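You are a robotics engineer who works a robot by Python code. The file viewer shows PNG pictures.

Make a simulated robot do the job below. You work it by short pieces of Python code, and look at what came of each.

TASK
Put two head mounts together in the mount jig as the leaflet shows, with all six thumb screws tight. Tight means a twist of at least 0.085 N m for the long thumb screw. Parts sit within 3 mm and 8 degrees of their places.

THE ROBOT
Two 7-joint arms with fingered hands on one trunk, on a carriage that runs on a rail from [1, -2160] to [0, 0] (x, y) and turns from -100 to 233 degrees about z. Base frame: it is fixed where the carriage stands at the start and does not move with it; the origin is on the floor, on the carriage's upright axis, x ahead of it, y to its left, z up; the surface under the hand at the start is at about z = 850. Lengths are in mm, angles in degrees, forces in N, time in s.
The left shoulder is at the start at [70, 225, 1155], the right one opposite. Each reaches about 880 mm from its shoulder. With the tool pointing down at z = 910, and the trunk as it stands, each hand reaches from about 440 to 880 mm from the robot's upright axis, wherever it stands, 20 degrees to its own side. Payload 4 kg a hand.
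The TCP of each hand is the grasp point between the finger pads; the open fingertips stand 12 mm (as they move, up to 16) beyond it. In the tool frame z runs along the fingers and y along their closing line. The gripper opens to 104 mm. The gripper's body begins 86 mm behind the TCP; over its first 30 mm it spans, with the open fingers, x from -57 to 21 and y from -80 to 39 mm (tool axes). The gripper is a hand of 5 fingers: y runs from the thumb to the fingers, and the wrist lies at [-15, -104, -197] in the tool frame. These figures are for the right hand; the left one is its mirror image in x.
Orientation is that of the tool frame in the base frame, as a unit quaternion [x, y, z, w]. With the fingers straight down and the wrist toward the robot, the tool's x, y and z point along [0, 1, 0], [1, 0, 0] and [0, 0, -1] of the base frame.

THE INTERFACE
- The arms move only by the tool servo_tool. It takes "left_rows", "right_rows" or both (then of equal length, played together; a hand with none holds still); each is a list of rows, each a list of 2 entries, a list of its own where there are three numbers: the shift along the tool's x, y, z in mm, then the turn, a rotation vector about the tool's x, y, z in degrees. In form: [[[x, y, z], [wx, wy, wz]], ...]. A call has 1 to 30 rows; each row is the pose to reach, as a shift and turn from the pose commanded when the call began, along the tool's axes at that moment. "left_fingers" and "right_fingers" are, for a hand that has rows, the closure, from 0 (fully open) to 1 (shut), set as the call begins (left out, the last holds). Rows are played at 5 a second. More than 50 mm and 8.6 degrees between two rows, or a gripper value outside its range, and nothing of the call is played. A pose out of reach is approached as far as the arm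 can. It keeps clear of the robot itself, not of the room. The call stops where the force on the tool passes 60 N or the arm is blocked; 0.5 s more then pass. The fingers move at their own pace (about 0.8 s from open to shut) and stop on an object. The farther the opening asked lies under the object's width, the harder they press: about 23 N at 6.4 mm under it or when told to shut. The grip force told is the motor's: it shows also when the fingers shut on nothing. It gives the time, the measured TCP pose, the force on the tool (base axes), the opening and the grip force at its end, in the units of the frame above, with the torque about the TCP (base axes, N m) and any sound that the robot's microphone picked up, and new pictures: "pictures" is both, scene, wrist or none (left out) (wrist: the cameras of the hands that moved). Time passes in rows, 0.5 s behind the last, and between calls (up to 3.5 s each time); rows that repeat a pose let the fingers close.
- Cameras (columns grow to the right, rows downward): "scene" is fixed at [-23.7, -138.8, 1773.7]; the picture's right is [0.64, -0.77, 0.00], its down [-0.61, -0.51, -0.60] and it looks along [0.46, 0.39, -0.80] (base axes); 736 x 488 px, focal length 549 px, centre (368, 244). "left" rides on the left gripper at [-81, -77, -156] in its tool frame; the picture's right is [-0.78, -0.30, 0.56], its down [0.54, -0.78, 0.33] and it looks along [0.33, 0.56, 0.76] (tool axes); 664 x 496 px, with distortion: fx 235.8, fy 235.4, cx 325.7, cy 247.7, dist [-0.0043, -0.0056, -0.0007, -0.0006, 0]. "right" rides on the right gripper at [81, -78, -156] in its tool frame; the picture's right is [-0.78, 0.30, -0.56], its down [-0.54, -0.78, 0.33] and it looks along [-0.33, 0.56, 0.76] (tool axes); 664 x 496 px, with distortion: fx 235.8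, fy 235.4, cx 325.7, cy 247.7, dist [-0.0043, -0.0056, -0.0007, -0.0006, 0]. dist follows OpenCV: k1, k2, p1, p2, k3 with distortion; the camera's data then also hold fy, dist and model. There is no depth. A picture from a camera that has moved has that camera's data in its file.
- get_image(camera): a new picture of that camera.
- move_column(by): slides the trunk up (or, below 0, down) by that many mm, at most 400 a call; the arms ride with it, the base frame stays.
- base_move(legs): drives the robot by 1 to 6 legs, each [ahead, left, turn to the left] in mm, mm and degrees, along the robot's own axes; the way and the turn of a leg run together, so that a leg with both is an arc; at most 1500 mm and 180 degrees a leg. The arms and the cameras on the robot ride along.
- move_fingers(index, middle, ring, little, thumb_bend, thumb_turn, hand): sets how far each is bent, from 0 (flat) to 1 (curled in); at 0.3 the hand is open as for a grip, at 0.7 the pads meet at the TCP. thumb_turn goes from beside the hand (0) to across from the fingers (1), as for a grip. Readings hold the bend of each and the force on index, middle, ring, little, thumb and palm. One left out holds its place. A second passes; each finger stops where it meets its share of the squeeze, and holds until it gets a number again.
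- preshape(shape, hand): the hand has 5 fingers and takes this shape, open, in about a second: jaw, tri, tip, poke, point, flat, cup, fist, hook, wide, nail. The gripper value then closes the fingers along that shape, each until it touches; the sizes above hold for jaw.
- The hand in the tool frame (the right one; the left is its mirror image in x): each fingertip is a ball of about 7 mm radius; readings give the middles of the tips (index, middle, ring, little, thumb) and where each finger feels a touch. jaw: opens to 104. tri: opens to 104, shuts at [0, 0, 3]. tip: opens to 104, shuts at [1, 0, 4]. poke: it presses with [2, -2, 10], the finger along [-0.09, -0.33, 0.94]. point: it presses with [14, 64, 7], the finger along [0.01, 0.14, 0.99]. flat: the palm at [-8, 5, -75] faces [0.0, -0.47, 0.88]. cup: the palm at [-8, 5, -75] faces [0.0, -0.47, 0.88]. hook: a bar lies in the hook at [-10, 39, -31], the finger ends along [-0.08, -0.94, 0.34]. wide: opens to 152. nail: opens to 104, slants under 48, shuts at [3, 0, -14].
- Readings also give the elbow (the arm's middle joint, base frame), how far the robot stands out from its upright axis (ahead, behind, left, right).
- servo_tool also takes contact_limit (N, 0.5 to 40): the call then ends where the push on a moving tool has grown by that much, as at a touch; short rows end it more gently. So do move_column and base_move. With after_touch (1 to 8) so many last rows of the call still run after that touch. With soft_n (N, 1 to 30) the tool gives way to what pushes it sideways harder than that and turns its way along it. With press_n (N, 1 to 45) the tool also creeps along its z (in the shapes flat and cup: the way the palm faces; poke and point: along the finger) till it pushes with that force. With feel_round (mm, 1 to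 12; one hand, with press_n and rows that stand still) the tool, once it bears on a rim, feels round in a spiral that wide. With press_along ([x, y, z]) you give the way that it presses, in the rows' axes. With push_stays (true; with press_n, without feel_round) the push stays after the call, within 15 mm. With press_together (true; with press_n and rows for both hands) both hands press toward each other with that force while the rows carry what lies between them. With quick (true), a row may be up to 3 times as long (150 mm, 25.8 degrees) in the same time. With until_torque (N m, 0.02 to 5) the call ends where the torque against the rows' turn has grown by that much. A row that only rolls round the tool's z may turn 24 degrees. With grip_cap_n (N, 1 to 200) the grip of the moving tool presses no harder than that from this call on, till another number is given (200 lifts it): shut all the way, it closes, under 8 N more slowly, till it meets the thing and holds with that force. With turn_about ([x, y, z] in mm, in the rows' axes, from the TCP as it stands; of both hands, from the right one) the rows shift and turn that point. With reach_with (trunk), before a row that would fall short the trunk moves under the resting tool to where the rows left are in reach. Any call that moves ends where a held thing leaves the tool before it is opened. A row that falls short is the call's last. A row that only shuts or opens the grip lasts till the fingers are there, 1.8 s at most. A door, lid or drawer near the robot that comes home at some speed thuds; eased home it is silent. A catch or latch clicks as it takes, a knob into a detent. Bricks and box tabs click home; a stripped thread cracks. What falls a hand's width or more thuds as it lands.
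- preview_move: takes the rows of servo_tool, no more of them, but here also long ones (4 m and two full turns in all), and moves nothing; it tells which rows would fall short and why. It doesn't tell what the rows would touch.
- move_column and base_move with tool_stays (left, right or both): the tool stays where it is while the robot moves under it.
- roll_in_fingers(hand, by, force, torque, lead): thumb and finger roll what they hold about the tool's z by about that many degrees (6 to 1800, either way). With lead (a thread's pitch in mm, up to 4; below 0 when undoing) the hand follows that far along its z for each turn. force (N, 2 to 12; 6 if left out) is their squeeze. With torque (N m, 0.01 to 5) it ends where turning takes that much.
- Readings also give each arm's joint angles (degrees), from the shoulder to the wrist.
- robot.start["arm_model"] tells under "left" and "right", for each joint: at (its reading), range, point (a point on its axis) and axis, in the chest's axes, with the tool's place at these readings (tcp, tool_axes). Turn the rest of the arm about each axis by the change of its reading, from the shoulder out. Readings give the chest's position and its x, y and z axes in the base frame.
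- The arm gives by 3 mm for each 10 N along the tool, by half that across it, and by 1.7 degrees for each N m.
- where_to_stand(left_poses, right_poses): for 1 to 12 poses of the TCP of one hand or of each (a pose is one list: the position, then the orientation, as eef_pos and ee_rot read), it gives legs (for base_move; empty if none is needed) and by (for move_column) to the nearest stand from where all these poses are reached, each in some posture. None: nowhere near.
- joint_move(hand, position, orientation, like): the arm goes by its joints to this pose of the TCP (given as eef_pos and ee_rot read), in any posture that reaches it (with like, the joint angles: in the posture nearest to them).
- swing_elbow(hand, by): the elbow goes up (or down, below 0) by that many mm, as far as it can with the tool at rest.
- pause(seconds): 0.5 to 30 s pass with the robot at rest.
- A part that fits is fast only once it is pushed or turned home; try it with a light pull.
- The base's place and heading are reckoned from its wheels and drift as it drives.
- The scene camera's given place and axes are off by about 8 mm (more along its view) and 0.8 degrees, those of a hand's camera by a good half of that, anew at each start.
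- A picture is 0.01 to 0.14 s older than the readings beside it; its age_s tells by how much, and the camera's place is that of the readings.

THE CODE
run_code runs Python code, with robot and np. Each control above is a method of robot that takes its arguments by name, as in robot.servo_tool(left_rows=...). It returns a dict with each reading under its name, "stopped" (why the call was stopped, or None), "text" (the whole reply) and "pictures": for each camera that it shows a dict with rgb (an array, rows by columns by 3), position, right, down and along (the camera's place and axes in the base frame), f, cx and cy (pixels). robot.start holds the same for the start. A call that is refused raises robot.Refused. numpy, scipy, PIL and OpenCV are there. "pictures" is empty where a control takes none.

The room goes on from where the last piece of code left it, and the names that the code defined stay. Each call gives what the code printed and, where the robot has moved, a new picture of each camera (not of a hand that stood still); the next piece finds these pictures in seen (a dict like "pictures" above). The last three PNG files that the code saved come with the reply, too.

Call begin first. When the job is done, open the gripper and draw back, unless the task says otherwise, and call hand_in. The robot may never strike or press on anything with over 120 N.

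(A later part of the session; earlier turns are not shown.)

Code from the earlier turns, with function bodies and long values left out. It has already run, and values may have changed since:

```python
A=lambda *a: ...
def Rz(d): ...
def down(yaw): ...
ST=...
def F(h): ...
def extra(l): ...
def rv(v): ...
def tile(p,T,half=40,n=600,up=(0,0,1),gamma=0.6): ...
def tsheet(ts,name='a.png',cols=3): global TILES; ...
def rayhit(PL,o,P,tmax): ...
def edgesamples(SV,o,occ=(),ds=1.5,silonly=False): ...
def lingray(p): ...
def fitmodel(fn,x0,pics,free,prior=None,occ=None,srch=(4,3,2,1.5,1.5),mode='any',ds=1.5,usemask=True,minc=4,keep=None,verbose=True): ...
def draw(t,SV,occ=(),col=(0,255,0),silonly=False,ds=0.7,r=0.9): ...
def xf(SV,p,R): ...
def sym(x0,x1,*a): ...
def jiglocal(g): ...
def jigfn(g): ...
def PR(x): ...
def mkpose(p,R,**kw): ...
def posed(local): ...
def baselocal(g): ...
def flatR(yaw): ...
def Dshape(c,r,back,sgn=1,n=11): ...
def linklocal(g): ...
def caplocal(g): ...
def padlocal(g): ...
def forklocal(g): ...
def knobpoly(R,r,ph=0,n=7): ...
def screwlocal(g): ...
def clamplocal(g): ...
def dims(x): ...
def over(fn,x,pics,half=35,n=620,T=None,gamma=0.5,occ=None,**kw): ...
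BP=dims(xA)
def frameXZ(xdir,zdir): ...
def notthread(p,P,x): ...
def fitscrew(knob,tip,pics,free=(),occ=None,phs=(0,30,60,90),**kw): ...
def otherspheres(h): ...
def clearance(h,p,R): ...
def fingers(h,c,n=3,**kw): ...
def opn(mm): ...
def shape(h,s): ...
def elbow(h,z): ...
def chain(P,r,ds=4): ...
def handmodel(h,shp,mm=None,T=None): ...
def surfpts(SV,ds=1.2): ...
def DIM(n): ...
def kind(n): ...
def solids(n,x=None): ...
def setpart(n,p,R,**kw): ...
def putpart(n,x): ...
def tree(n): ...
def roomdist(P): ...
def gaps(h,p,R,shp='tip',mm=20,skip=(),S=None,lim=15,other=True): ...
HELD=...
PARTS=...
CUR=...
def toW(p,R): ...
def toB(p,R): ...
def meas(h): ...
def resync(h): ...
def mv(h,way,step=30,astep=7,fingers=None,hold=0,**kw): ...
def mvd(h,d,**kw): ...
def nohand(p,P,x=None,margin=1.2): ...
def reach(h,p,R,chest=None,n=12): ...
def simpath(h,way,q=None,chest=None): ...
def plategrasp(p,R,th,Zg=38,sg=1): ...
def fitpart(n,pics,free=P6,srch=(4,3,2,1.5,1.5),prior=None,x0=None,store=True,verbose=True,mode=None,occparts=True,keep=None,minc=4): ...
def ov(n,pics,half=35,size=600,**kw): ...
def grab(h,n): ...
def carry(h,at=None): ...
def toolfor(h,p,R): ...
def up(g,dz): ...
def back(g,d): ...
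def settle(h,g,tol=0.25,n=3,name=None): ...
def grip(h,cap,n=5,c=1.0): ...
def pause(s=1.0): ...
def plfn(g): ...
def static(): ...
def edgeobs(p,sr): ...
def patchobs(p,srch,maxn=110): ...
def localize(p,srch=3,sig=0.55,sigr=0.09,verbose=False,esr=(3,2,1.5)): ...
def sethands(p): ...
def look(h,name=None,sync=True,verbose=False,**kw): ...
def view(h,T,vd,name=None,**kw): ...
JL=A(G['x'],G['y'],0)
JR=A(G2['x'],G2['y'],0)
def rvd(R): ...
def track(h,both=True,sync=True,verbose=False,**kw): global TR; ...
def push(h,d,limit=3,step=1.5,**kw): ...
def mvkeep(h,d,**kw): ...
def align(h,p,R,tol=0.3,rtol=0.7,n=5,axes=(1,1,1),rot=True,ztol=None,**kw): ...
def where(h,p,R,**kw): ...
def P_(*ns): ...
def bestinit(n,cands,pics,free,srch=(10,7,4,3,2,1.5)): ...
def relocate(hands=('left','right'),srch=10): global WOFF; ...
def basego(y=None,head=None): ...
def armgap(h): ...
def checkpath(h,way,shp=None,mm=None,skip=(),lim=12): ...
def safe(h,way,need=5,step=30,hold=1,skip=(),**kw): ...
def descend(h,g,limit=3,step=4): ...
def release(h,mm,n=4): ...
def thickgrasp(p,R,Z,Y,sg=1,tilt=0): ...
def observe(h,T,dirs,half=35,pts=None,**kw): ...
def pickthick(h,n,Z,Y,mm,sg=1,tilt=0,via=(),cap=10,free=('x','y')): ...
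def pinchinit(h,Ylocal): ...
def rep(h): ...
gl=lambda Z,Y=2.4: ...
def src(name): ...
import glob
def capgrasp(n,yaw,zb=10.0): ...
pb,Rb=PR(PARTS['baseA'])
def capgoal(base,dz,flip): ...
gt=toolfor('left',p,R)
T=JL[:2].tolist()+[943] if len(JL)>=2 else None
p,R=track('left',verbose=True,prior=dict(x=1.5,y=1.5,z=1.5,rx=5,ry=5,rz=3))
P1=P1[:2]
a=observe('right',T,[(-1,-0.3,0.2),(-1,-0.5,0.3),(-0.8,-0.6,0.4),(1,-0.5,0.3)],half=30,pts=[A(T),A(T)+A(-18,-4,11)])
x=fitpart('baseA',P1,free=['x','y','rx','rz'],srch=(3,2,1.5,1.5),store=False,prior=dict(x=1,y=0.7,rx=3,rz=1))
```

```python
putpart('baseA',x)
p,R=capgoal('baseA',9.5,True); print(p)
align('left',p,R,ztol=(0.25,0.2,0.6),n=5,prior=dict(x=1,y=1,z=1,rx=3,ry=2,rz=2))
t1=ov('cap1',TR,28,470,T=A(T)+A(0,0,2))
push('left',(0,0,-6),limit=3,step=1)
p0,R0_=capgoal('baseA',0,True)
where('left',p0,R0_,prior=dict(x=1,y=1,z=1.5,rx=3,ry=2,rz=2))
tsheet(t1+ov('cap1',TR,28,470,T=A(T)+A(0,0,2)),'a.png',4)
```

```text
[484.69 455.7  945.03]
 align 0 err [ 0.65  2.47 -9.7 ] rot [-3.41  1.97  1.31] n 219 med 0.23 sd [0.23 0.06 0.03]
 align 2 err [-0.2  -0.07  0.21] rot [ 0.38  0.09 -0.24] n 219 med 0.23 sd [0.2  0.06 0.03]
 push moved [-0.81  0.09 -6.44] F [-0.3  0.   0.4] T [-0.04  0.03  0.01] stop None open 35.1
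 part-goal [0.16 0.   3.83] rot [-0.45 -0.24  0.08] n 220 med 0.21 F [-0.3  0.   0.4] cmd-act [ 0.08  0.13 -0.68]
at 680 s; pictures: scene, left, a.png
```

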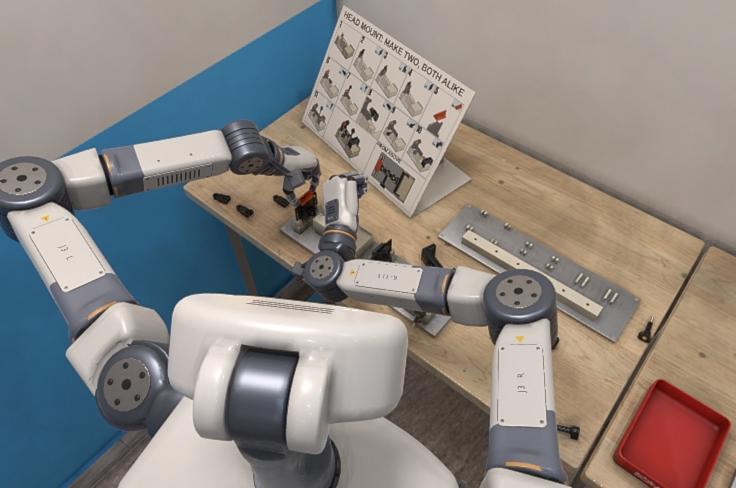

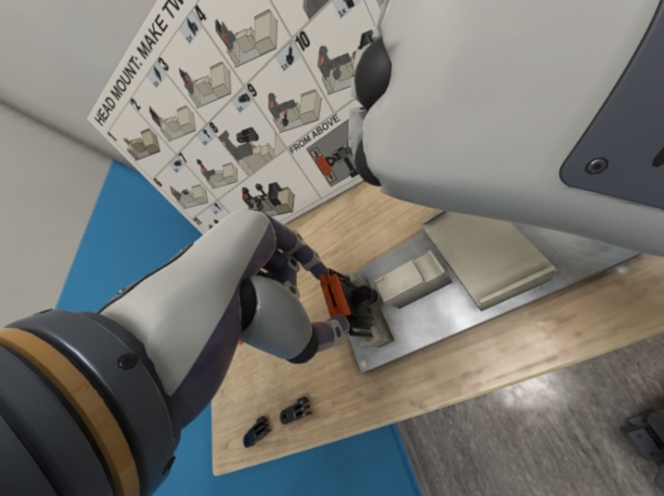

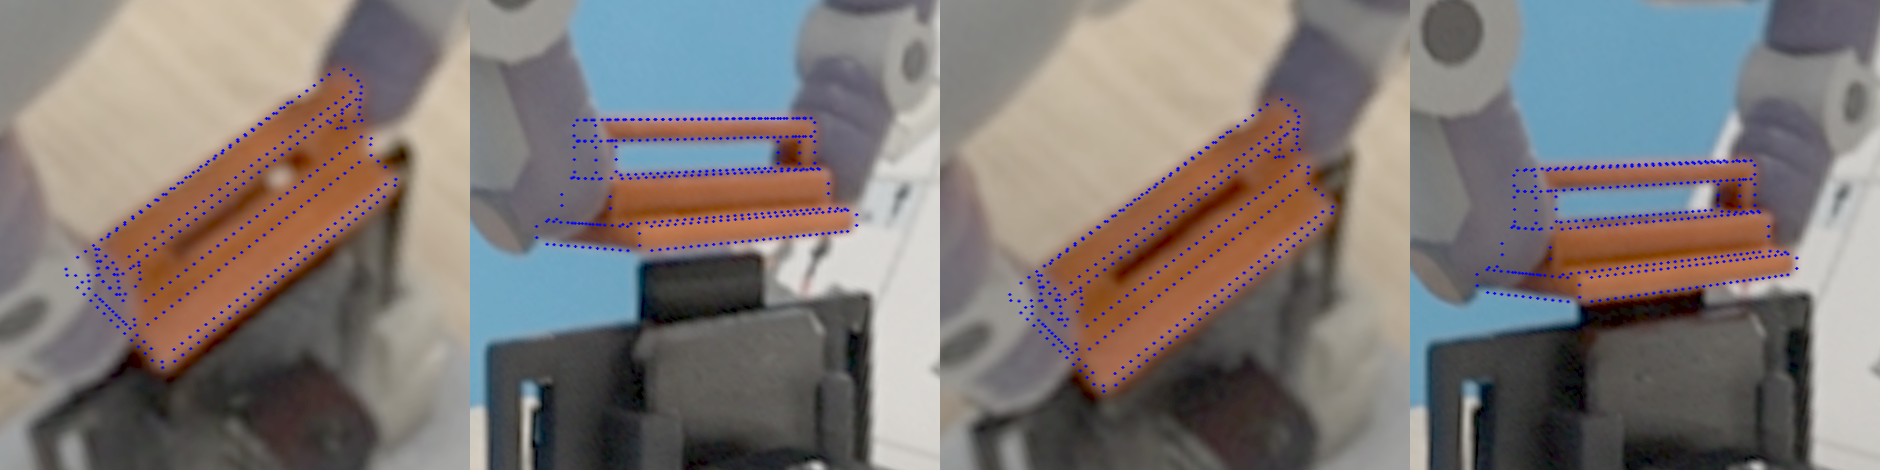

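```python
r=push('left',(0,0,-6),limit=6,step=1); print(r['text'][-300:] if 'sound' in r['text'] or 'click' in r['text'] else 'no sound')
where('left',p0,R0_,prior=dict(x=1,y=1,z=2.5,rx=3,ry=2,rz=2))
print(ST['left_finger forces'],[ (k,v) for k,v in r.items() if 'touch' in k])
tsheet(ov('cap1',TR,28,700,T=A(T)+A(0,0,-2)),'a.png',2)
```

```text
push moved [ 0.7  -0.01 -2.31] F [-1.1 -0.1  5. ] T [0.02 0.11 0.03] stop None open 35.3
no sound
 part-goal [ 0.24 -0.01  0.43] rot [-0.31 -0.21 -0.02] n 217 med 0.16 F [-1.1 -0.1  5. ] cmd-act [ 0.06  0.05 -3.06]
[7.6, 0.1, 0.1, 0.0, 11.2, 0.0] [('left_touch', [[0.2, 20.2, 3.9], None, None, None, [-0.5, -22.1, 5.7]])]
at 682 s; pictures: scene, left, a.png
```

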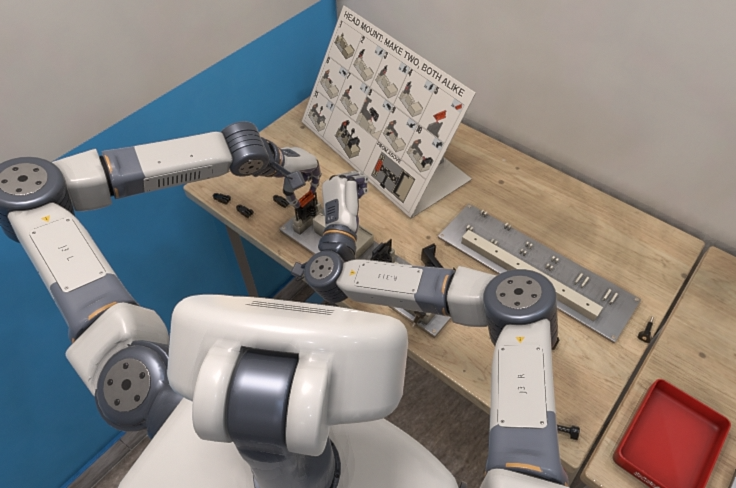

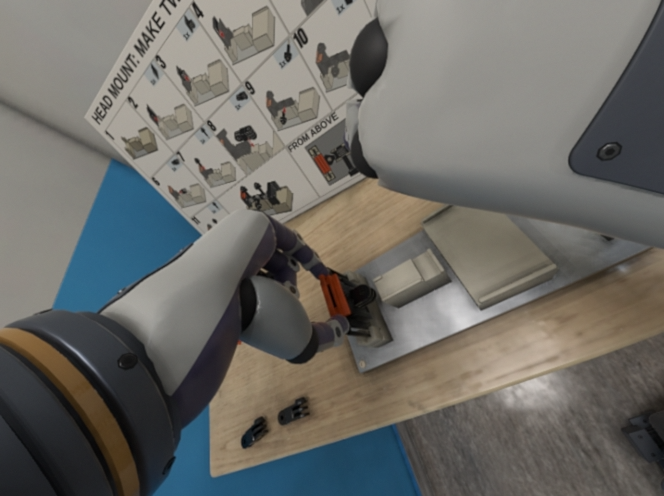

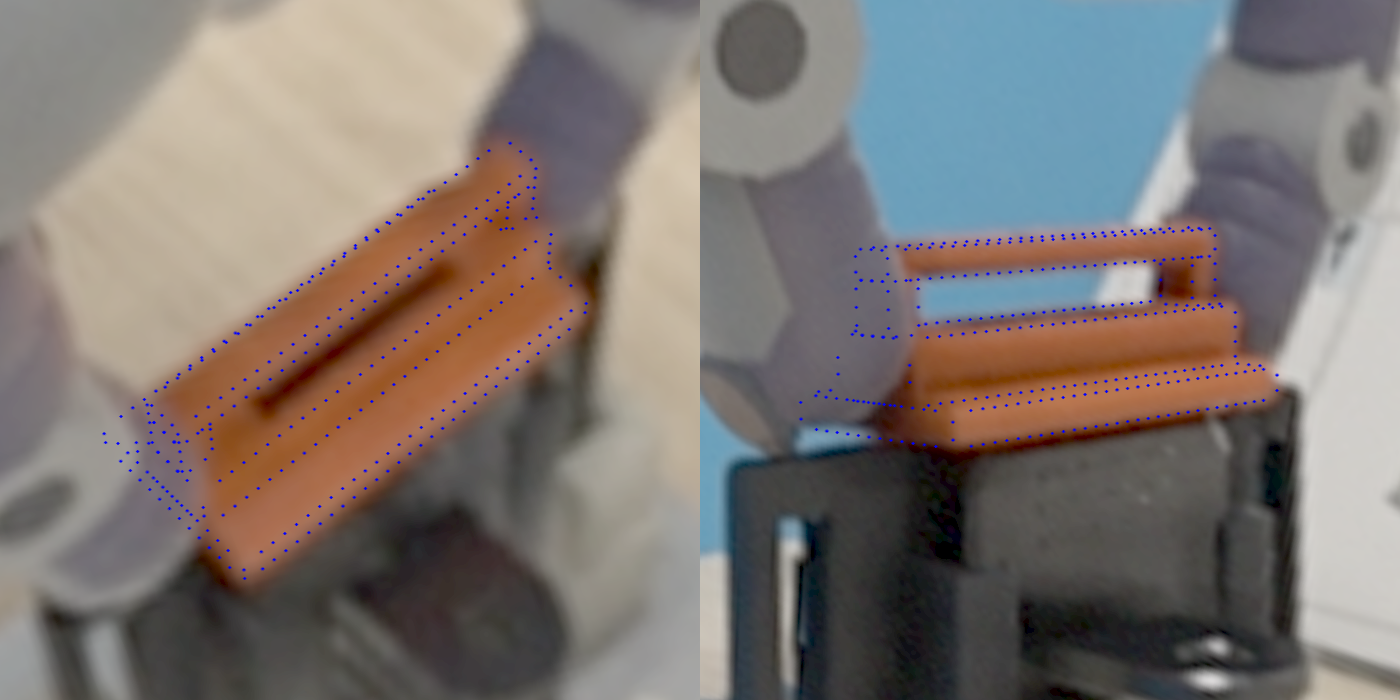

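```python
mv('left',CUR['left'][0]+A(0,0,3),hold=1)
release('left',43)
mv('left',up(CUR['left'],25),step=10,hold=1)
fingers('left',opn(6))
a=look('left'); b=look('right',sync=False)
fitpart('cap1',[a,b],prior=dict(x=1,y=1,z=1.5,rx=3,ry=2,rz=2))
pc,Rc=PR(PARTS['cap1']); print(pc-p0,rvd(Rc@R0_.T),ST['left_fingertips'])
top=pc+Rc@A(0,0,14)
gp=(top+A(0,0.5,11.5+3),down(0))
mv('left',gp,step=8,hold=1); settle('left',gp,tol=0.4)
r=push('left',(0,0,-10),limit=14,step=1.5); print(extra(r),ST['left_finger forces'],ST['left_touch'])
a=look('left',sync=False); b=look('right',sync=False)
fitpart('cap1',[a,b],prior=dict(x=1,y=1,z=1.5,rx=3,ry=2,rz=2))
pc,Rc=PR(PARTS['cap1']); print(pc-p0,rvd(Rc@R0_.T))
tsheet(ov('cap1',[a,b],28,700,T=A(T)+A(0,0,0)),'a.png',2)
```

```text
cap1 p [484.19 455.37 936.14] d [-0.74 -0.28  0.18] rot [1.37 0.13 0.95] sd [0.08 0.07 0.03 0.31 0.13 0.22] n 274 med 0.23
[-0.5  -0.3   0.61] [ 1.06 -0.08  0.93] [[-1.1, 6.1, 3.1], [9.8, -3.8, -47.6], [25.0, -6.9, -55.8], [35.7, -8.3, -60.8], [0.2, -8.8, 2.2]]
Traceback (most recent call last):
  File "code108", line 10, in <module>
    mv('left',gp,step=8,hold=1); settle('left',gp,tol=0.4)
                                 ~~~~~~^^^^^^^^^^^^^^^^^^^
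TypeError: 'numpy.ndarray' object is not callable
at 687 s; pictures: scene, left
```

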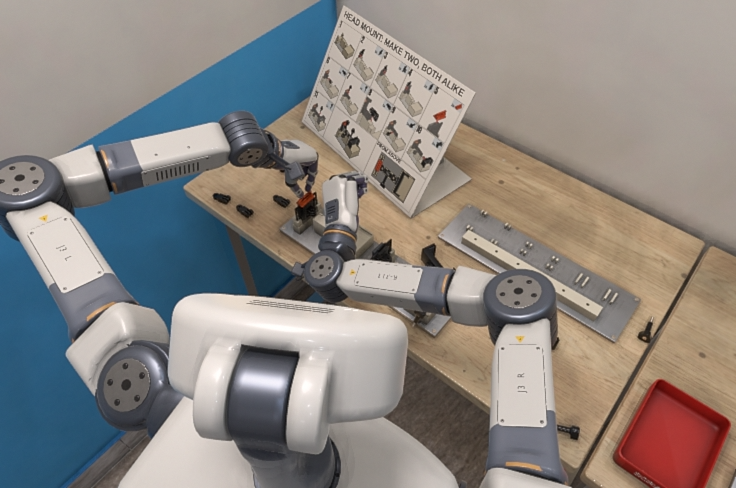

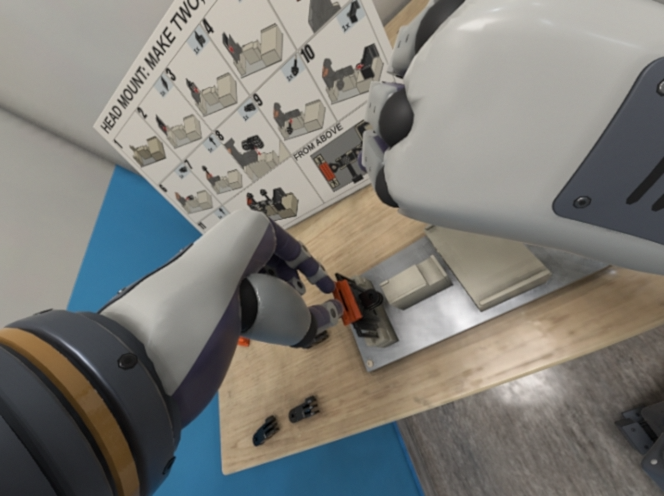

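```python
exec(src('settle')[1])
settle('left',gp,tol=0.4)
r=push('left',(0,0,-10),limit=14,step=1.5); print(extra(r),ST['left_finger forces'],ST['left_touch'])
a=look('left',sync=False); b=look('right',sync=False)
fitpart('cap1',[a,b],prior=dict(x=1,y=1,z=1.5,rx=3,ry=2,rz=2))
pc,Rc=PR(PARTS['cap1']); print(pc-p0,rvd(Rc@R0_.T))
tsheet(ov('cap1',[a,b],28,700,T=A(T)+A(0,0,0)),'a.png',2)
```

```text
Traceback (most recent call last):
  File "code109", line 2, in <module>
    settle('left',gp,tol=0.4)
    ~~~~~~^^^^^^^^^^^^^^^^^^^
TypeError: 'numpy.ndarray' object is not callable
at 687 s; pictures: none, as the robot has not moved
```

```python
import re
def fixnames():
    names=set()
    for f in glob.glob('/workdir/lib*.py'): names|=set(re.findall(r'^def (\w+)\(',open(f).read(),flags=re.M))
    bad=[n for n in names if not callable(globals().get(n))]
    return bad,names
bad,NAMES=fixnames(); print(bad); print(sorted(NAMES))
```

```text
['Rc']
['BA', 'DIM', 'Dshape', 'F', 'Kof', 'PR', 'Rc', 'Rv', 'Rx', 'Ry', 'Rz', 'TQ', 'align', 'armclear', 'armgap', 'back', 'band', 'basego', 'baselocal', 'bestpics', 'box', 'buildmap', 'campose', 'caplocal', 'carry', 'chain', 'checkpath', 'chest_at', 'circ', 'clamplocal', 'clearance', 'descend', 'dims', 'down', 'draw', 'edgeobs', 'edgesamples', 'elbow', 'extra', 'fakecam', 'fingers', 'fitmodel', 'fitpart', 'fitscrew', 'fk', 'forklocal', 'frameXZ', 'fused', 'gaps', 'getobs', 'gopath', 'goto', 'grab', 'grip', 'handmask', 'handmodel', 'ik', 'iksols', 'interp', 'jigfn', 'jiglocal', 'jmove', 'kind', 'knobpoly', 'lingray', 'linklocal', 'localize', 'loggray', 'look', 'lookpose', 'meanR', 'meas', 'mkpose', 'mv', 'mvd', 'mvkeep', 'nohand', 'notthread', 'observe', 'onplane', 'onz', 'opn', 'ortho', 'otherspheres', 'ov', 'over', 'padlocal', 'patch',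 'patchobs', 'pathclear', 'pause', 'peak', 'pick', 'planes_of', 'planeview', 'planview', 'pose', 'posed', 'prep', 'preview', 'prism', 'proj', 'projc', 'ptri', 'push', 'putpart', 'pz', 'qmargin', 'quat', 'ray', 'rayhit', 'reach', 'rel', 'release', 'relocate', 'resol', 'resync', 'roomdist', 'rv', 'rvd', 'safe', 'save', 'screwlocal', 'sdist', 'servo', 'setcam', 'sethands', 'setpart', 'settle', 'shape', 'sheet', 'shot', 'show', 'simpath', 'snap', 'solids', 'spheres', 'static', 'surfpts', 'sym', 't2px', 'tableok', 'tdot', 'tile', 'tips', 'tline', 'toB', 'toW', 'toolfor', 'topview', 'track', 'tree', 'tri', 'tsheet', 'unit', 'up', 'upd', 'view', 'vview', 'where', 'wrist', 'xf']
at 687 s; pictures: none, as the robot has not moved
```

```python
exec(src('Rc')[1])
KEEP={n:globals()[n] for n in NAMES}
def heal():
    for n,f in KEEP.items():
        if not callable(globals().get(n)): globals()[n]=f; print('healed',n)
settle('left',gp,tol=0.4)
r=push('left',(0,0,-10),limit=14,step=1.5); print(extra(r),ST['left_finger forces'],ST['left_touch'])
a=look('left',sync=False); b=look('right',sync=False)
fitpart('cap1',[a,b],prior=dict(x=1,y=1,z=1.5,rx=3,ry=2,rz=2))
pc_,Rc_=PR(PARTS['cap1']); print(pc_-p0,rvd(Rc_@R0_.T))
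tsheet(ov('cap1',[a,b],28,700,T=A(T)+A(0,0,0)),'a.png',2)
```

```text
settled left err [0.74 0.25 0.78] 0.23 deg nloc (110, 462)
  >> heard: snap | stopped in row 7 (left hand): the force on the tool changed by as much as was asked; the commanded pose now lies on the row's line, as far along as the tool got
 push moved [ 0.82 -0.25 -1.17] F [ 0.6 -0.9  2.7] T [-0.02 -0.05  0.02] stop stopped in row 7 (left hand): the force on the tool changed by as much as was asked; the commanded pose now lies on the row's line, as far along as the tool got open 2.7
['heard: snap', "stopped in row 7 (left hand): the force on the tool changed by as much as was asked; the commanded pose now lies on the row's line, as far along as the tool got"] [2.1, 0.0, 0.0, 0.0, 0.4, 0.0] [[-2.1, 13.3, 12.9], None, None, None, [-2.8, -13.4, 12.8]]
cap1 p [484.76 454.56 936.07] d [ 0.57 -0.81 -0.07] rot [-0.18  0.1   0.18] sd [0.08 0.08 0.03 0.31 0.14 0.24] n 242 med 0.15
[ 0.07 -1.11  0.54] [0.88 0.02 1.11]
at 691 s; pictures: scene, left, a.png
```

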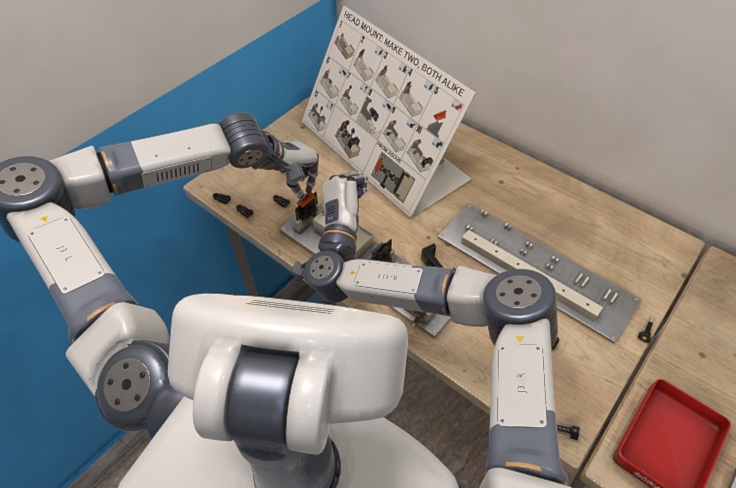

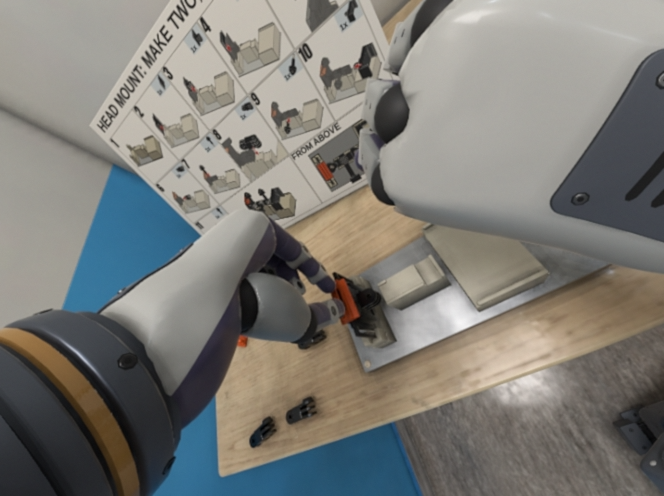

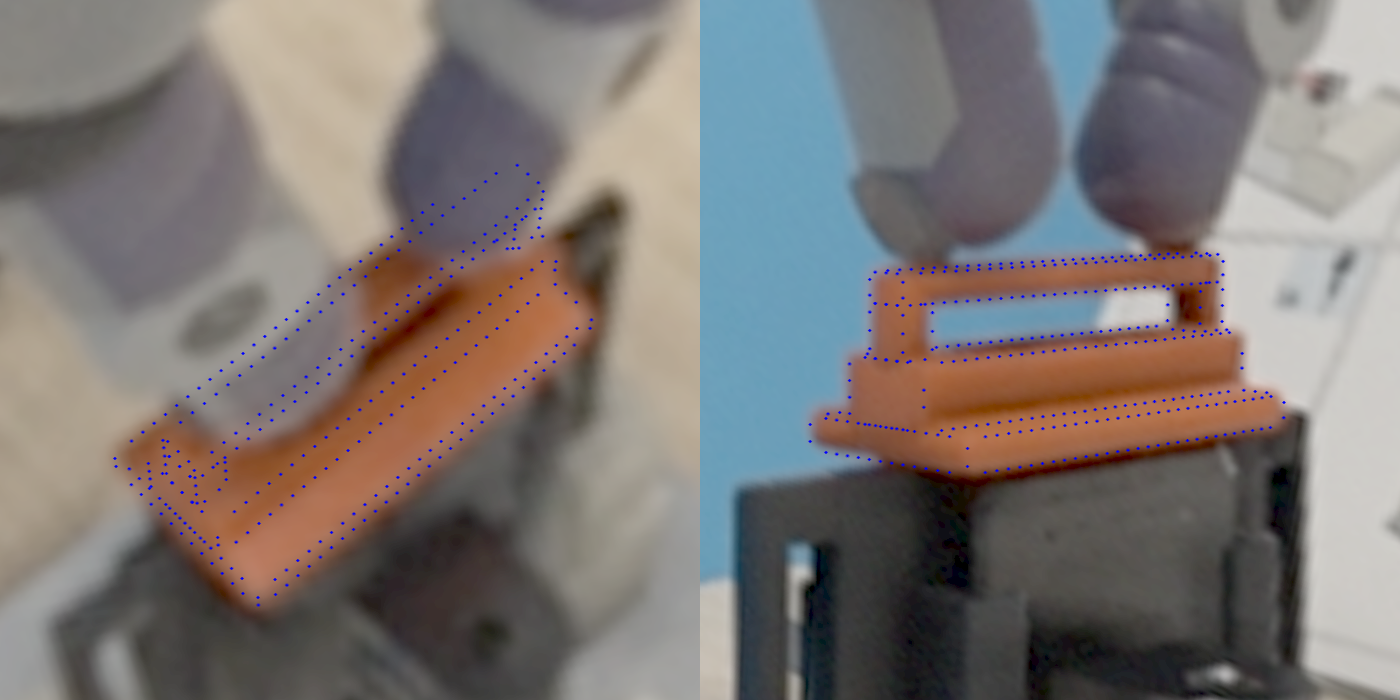

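```python
mv('left',up(CUR['left'],50),step=15)
safe('right',[up(CUR['right'],50),(A(470,130,1080),down(70))],need=5)
def pickcap(n,yaw,via):
    g=capgrasp(n,yaw); print(g[0],gaps('left',*g,mm=46))
    safe('left',via+[up(g,70)])
    fingers('left',opn(46)); a=look('left')
    mv('left',up(g,30),hold=1); b=look('left')
    fitpart(n,[a,b],free=['x','y','rz'],srch=(6,4,2,1.5))
    return a,b
a,b=pickcap('cap2',64,[(A(520,580,1010),down(30))])
print(ST['left_joint angles'],ST['left_elbow'])
tsheet(ov('cap2',[a,b],30,600),'a.png',2)
```

```text
path {} ik 0.000 qmargin 11 forearm 97 [ 93.  28. -73. 108.  84. -73.  24.]
[551.02 698.   863.2 ] {'room': (2.0, [0, -31, 3]), 'cap2': (4.3, [0, 30, 4])}
 path {} ik 0.000 qmargin 24 forearm 122 [ 103.   50. -123.   55.   76.  -56.   66.]
cap2 p [551.23 696.96 850.  ] d [-0.28 -0.8   0.  ] rot [0.   0.   0.08] sd [0.05 0.07 0.23] n 227 med 0.15
[95.8, 50.0, -119.1, 54.0, 72.1, -53.3, 68.8] [193.0, 524.1, 1179.5]
at 700 s; pictures: scene, right, left, a.png
```

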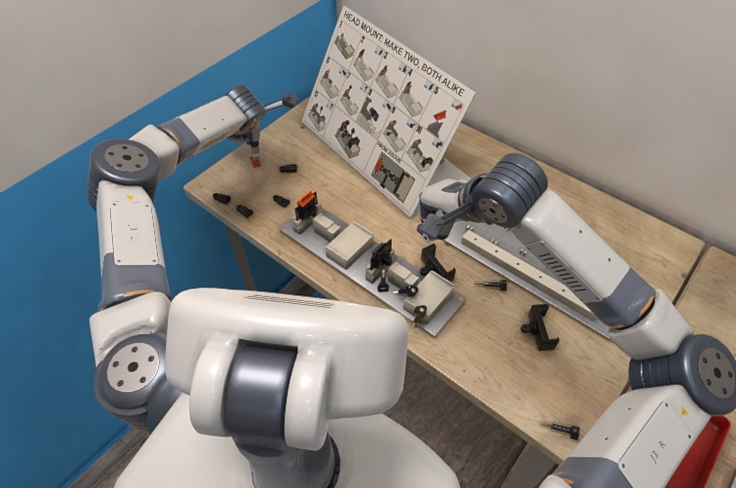

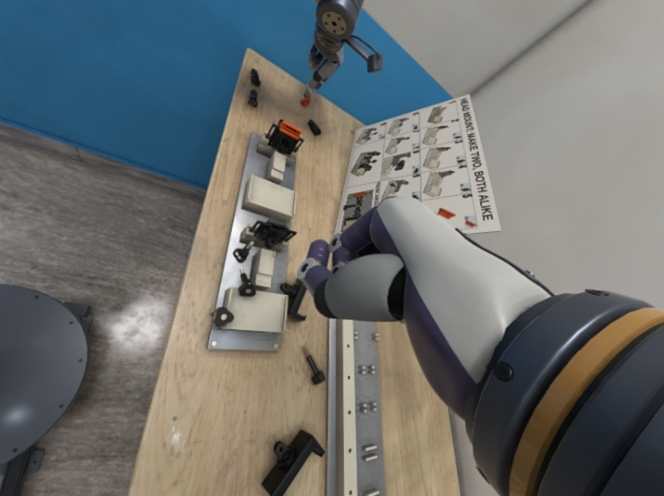

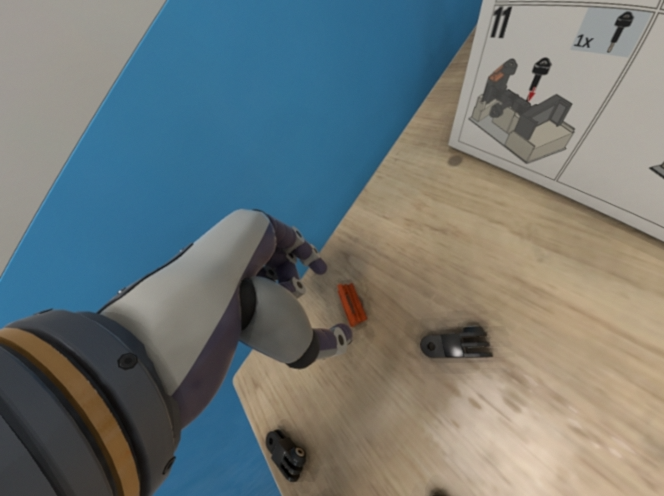

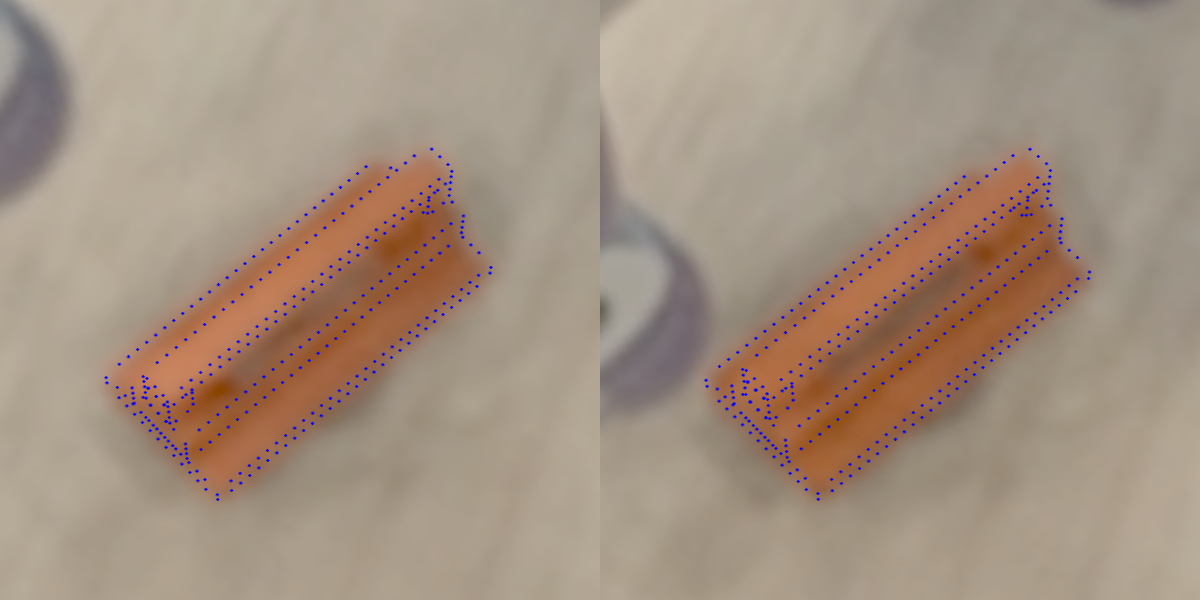

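```python
def goat(h,g,tol=0.35,limit=3,step=3):
    r=mv(h,g,step=step,contact_limit=float(limit),hold=1); a=look(h,sync=False)
    if r['stopped']: print('  stopped; act-goal',a['vp']-g[0],F(h)); return a
    for i in range(2):
        e=g[0]-a['vp']
        if abs(e).max()<tol: break
        r=mv(h,CUR[h][0]+0.75*e,hold=1); a=look(h,sync=False)
    print('  at goal err (tool axes)',g[1].T@(a['vp']-g[0]),'rot',rvd(a['vR']@g[1].T),'F',F(h)); return a
g=capgrasp('cap2',64,10.8)
mv('left',up(g,12),hold=1); look('left')
goat('left',g)
grip('left',8)
a=look('left'); fitpart('cap2',[a],free=['x','y','rz','rx'],srch=(3,2,1.5),prior=dict(x=1,y=1,rz=2,rx=2)); grab('left','cap2')
mv('left',up(CUR['left'],25),step=8,hold=1)
p,R=track('left',both=False,prior=dict(x=1,y=1,z=1,rx=5,ry=5,rz=3)); print(p,HELD['left'],ST['left_opening'])
flip=(R[:,0]@CUR['left'][1][:,1])<0
pg,Rg=capgoal('baseB',22,flip); gt=toolfor('left',pg,Rg); print(gt)
safe('left',[up(CUR['left'],80),(A(520,450,1020),down(20)),(gt[0]+A(0,0,30),gt[1]),gt],need=3,step=30)
T=JR[:2].tolist()+[943]
a=observe('right',T,[(-0.8,-0.6,0.2),(-0.8,-0.6,0.4),(0.45,-1,0.4)],half=35,pts=[A(T),A(T)+A(-18,-4,11)])
p,R=track('left',verbose=True,prior=dict(x=1.5,y=1.5,z=1.5,rx=5,ry=5,rz=3))
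x=fitpart('baseB',TR,free=['x','y','rx','rz'],srch=(3,2,1.5,1.5),store=False,prior=dict(x=1,y=0.4,rx=3,rz=0.5))
tsheet([draw(t,solids('baseB',x),col=(255,0,0),ds=1.2) for t in ov('cap2',TR,40,800,T=A(T)+A(0,0,0))],'a.png',2)
```

```text
at goal err (tool axes) [ 0.33 -0.16 -0.23] rot [ 0.06 -0.38  0.05] F [0.8 1.1 0.2]
grip left open 33.1 force 4.0 [3.6, 0.1, 0.0, 0.0, 3.7, 0.0] tips [-0.3, 22.7, 4.4] [-0.4, -26.6, 2.9] F [-0.6  0.   0.4]
cap2 p [551.49 696.18 850.  ] d [ 0.26 -0.77  0.  ] rot [-2.87  0.   -1.46] sd [0.09 0.16 0.46 0.74] n 110 med 0.10
[552.7  695.18 876.32] ('cap2', array([-2.86, -1.08, 12.84]), array([[-0.02,  1.  ,  0.03],
       [ 1.  ,  0.02,  0.05],
       [ 0.04,  0.03, -1.  ]])) 33.3
(array([485.6 , 256.03, 970.52]), array([[-0.02,  1.  ,  0.04],
       [ 1.  ,  0.02,  0.05],
       [ 0.05,  0.05, -1.  ]]))
 path {} ik 0.000 qmargin 22 forearm 123 [ 115.   46. -118.  122.   59.  -60.   75.]
view right res 1.71 err 1.2 nloc (67, 524) [0.07 0.07 0.06] q [  74.   20.  -94.  124.   -7. -101.   50.]
  dir [-0.74 -0.62  0.25] gaps {}
cap2 p [483.12 254.37 956.25] d [ 0.18 -0.36 -1.02] rot [-2.3   0.28 -1.03] sd [0.16 0.09 0.06 0.59 0.23 0.37] n 171 med 0.17
baseB p [485.17 255.19 886.2 ] d [ 0.01 -0.12  0.  ] rot [-1.56  0.    0.06] sd [0.08 0.13 0.16 0.08] n 354 med 0.31
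at 713 s; pictures: scene, right, left, a.png
```

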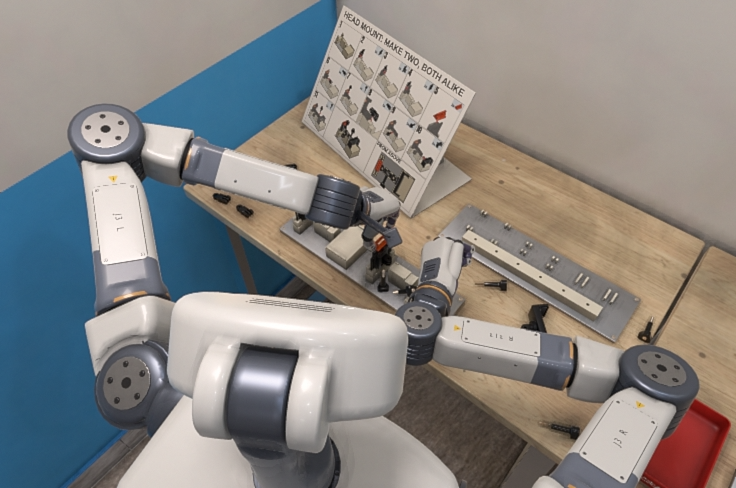

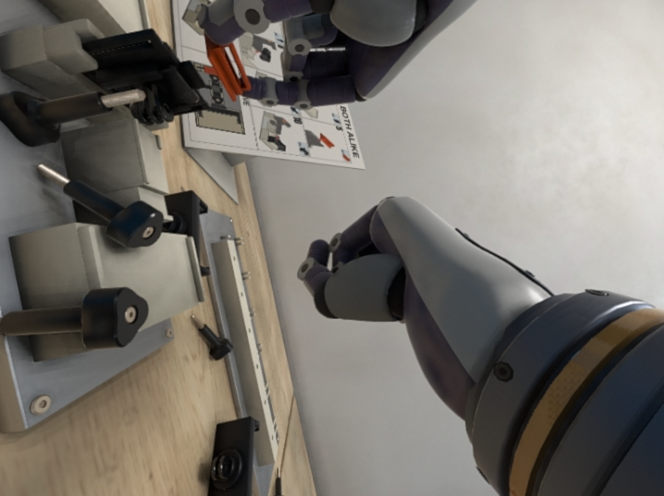

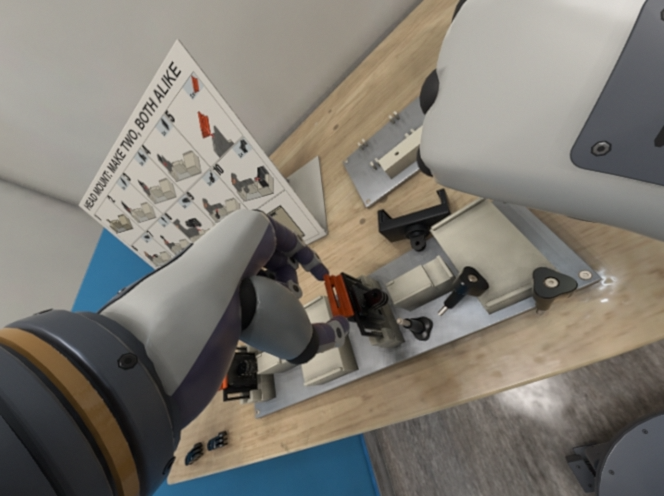

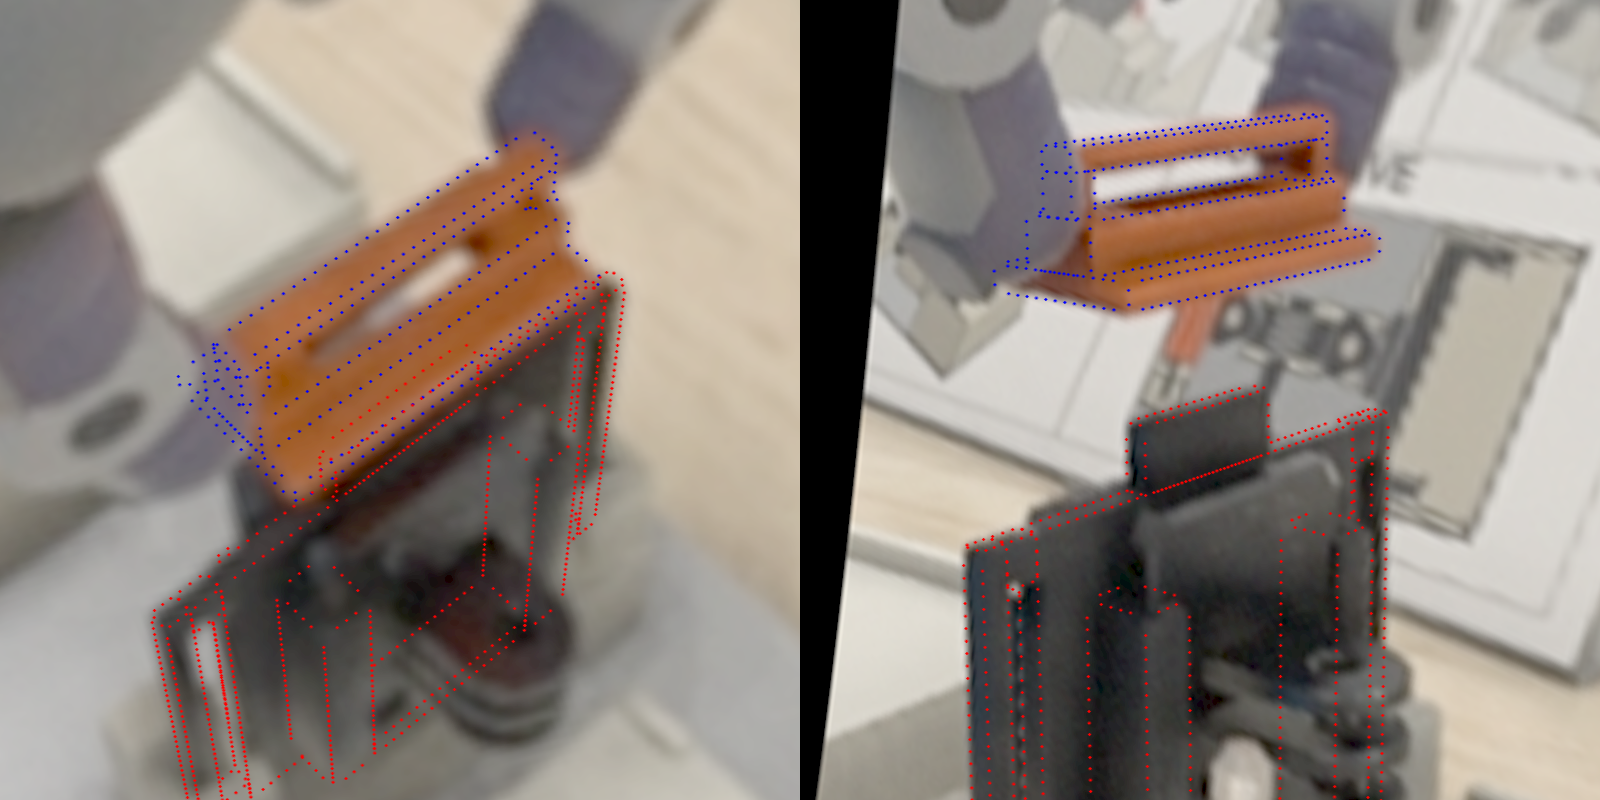

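```python
putpart('baseB',x); print(PR(PARTS['baseB'])[0],rvd(PR(PARTS['baseB'])[1]),ST['left_grip_force'])
p,R=capgoal('baseB',9.5,flip); print(p)
align('left',p,R,ztol=(0.25,0.2,0.6),n=6,prior=dict(x=1,y=1,z=1,rx=3,ry=2,rz=2))
t1=ov('cap2',TR,28,470,T=A(T)+A(0,0,2))
push('left',(0,0,-6),limit=3,step=1)
p0,R0_=capgoal('baseB',0,flip)
where('left',p0,R0_,prior=dict(x=1,y=1,z=1.5,rx=3,ry=2,rz=2))
tsheet(t1+ov('cap2',TR,28,470,T=A(T)+A(0,0,2)),'a.png',4)
```

```text
[485.17 255.19 886.2 ] [-0.36  0.    0.06] 4.2
[485.17 255.57 945.03]
 align 0 err [  2.01   1.21 -11.23] rot [ 0.98 -0.38  1.1 ] n 171 med 0.16 sd [0.16 0.09 0.06]
 align 6 err [-0.19 -0.11  0.25] rot [-0.14 -0.07 -0.17] n 163 med 0.17 sd [0.15 0.11 0.08]
 push moved [ 0.01  0.4  -5.3 ] F [-0.3  0.5 -0.7] T [ 0.   -0.01  0.02] stop None open 34.9
 part-goal [ 0.48 -0.09  4.28] rot [ 1.42 -0.03 -1.15] n 161 med 0.19 F [-0.3  0.5 -0.7] cmd-act [ 0.05 -0.02 -0.97]
at 719 s; pictures: scene, left, a.png
```

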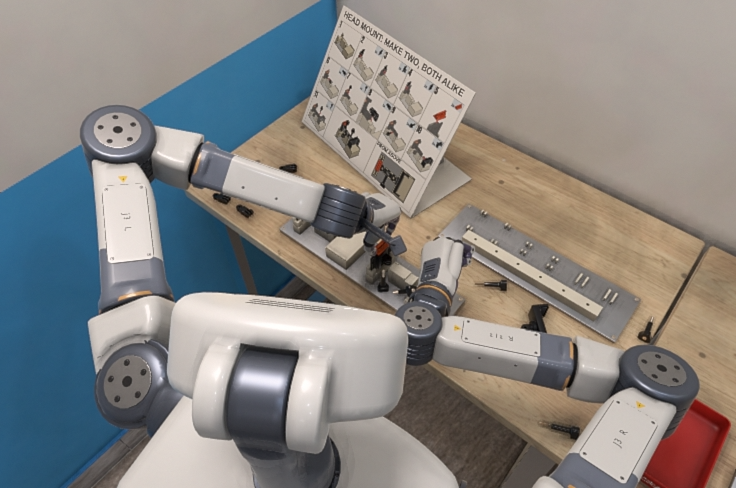

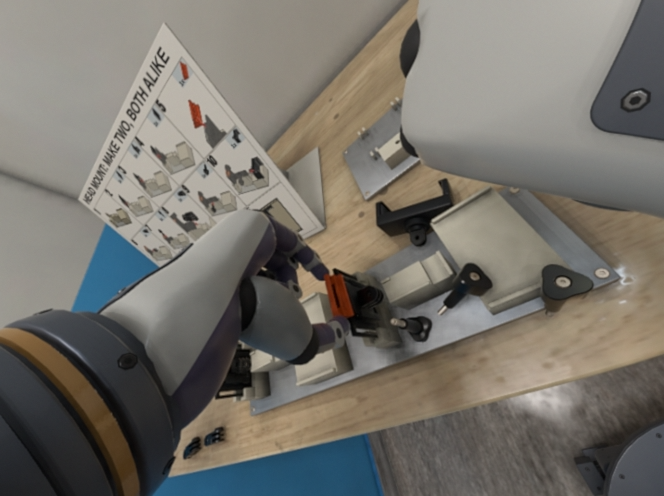

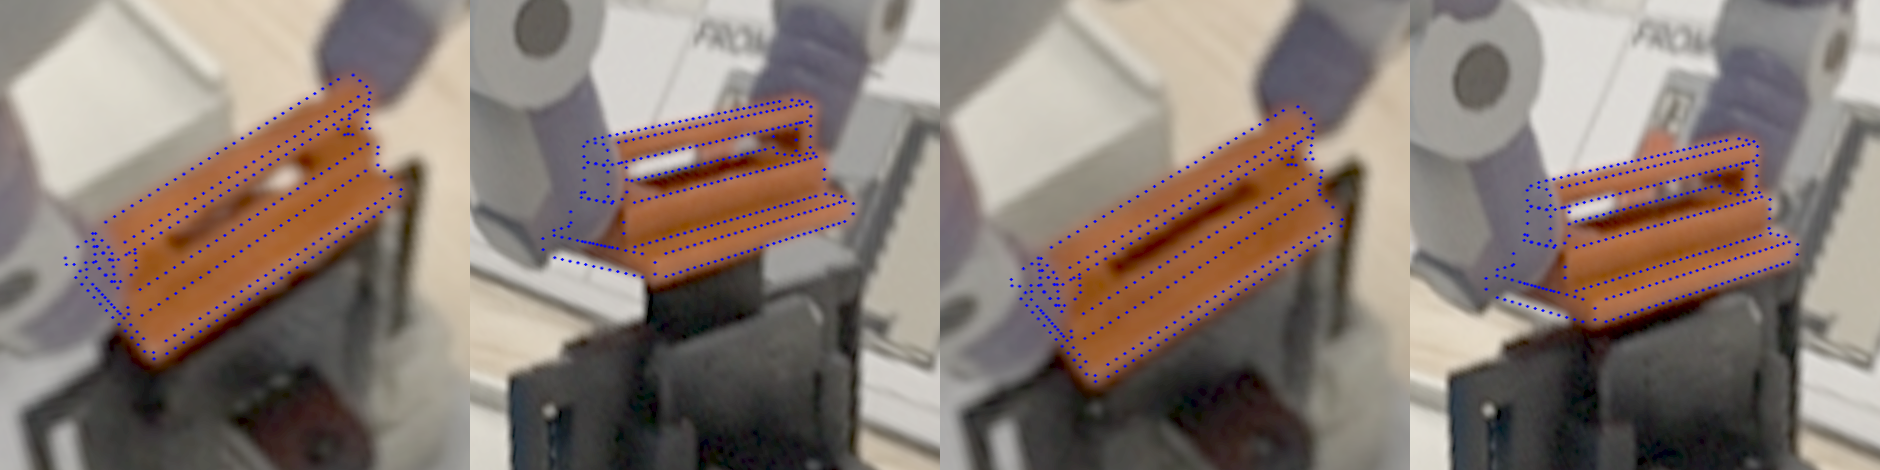

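```python
r=push('left',(0,0,-5),limit=3,step=1)
where('left',p0,R0_,prior=dict(x=1,y=1,z=2.5,rx=3,ry=2,rz=2))
release('left',43)
mv('left',up(CUR['left'],25),step=10,hold=1)
fingers('left',opn(6))
a=look('left'); b=look('right',sync=False)
fitpart('cap2',[a,b],prior=dict(x=1,y=1,z=1.5,rx=3,ry=2,rz=2))
pc_,Rc_=PR(PARTS['cap2']); print(pc_-p0,rvd(Rc_@R0_.T))
assert abs(pc_-p0).max()<2.5
gp=(pc_+Rc_@A(0,0,14)+A(0,1.5,13+3),down(0))
mv('left',gp,step=8,hold=1); settle('left',gp,tol=0.5)
r=push('left',(0,0,-11),limit=14,step=1.5); print(ST['left_finger forces'],ST['left_touch'])
a=look('left',sync=False); b=look('right',sync=False)
fitpart('cap2',[a,b],prior=dict(x=1,y=1,z=1.5,rx=3,ry=2,rz=2))
pc_,Rc_=PR(PARTS['cap2']); print(pc_-p0,rvd(Rc_@R0_.T))
tsheet(ov('cap2',[a,b],28,700,T=A(T)+A(0,0,0)),'a.png',2)
```

```text
push moved [-0.26 -0.15 -3.48] F [1.2 0.1 1.8] T [ 0.01 -0.01  0.03] stop None open 35.0
 part-goal [ 0.28 -0.85  0.59] rot [-0.46  0.2  -1.05] n 168 med 0.12 F [1.2 0.1 1.8] cmd-act [ 0.14  0.05 -1.65]
cap2 p [485.15 255.09 936.14] d [-0.3   0.43  0.02] rot [-1.06 -0.12  0.12] sd [0.09 0.09 0.05 0.46 0.18 0.24] n 271 med 0.18
[-0.02 -0.41  0.61] [-1.52  0.06 -0.93]
settled left err [ 0.14 -0.33  0.26] 0.20 deg nloc (110, 886)
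  >> heard: snap | stopped in row 8 (left hand): the force on the tool changed by as much as was asked; the commanded pose now lies on the row's line, as far along as the tool got
 push moved [ 1.34 -0.61 -3.3 ] F [0.3 0.2 2. ] T [ 0.   -0.01 -0.01] stop stopped in row 8 (left hand): the force on the tool changed by as much as was asked; the commanded pose now lies on the row's line, as far along as the tool got open 8.3
[1.9, 0.0, 0.0, 0.0, 0.0, 0.0] [[-2.9, 11.0, 12.8], None, None, None, None]
cap2 p [485.35 254.8  936.01] d [ 0.2  -0.3  -0.12] rot [-1.18  0.01 -0.1 ] sd [0.1  0.08 0.06 0.52 0.19 0.26] n 222 med 0.19
[ 0.18 -0.71  0.48] [-2.69  0.07 -1.03]
at 729 s; pictures: scene, left, a.png
```

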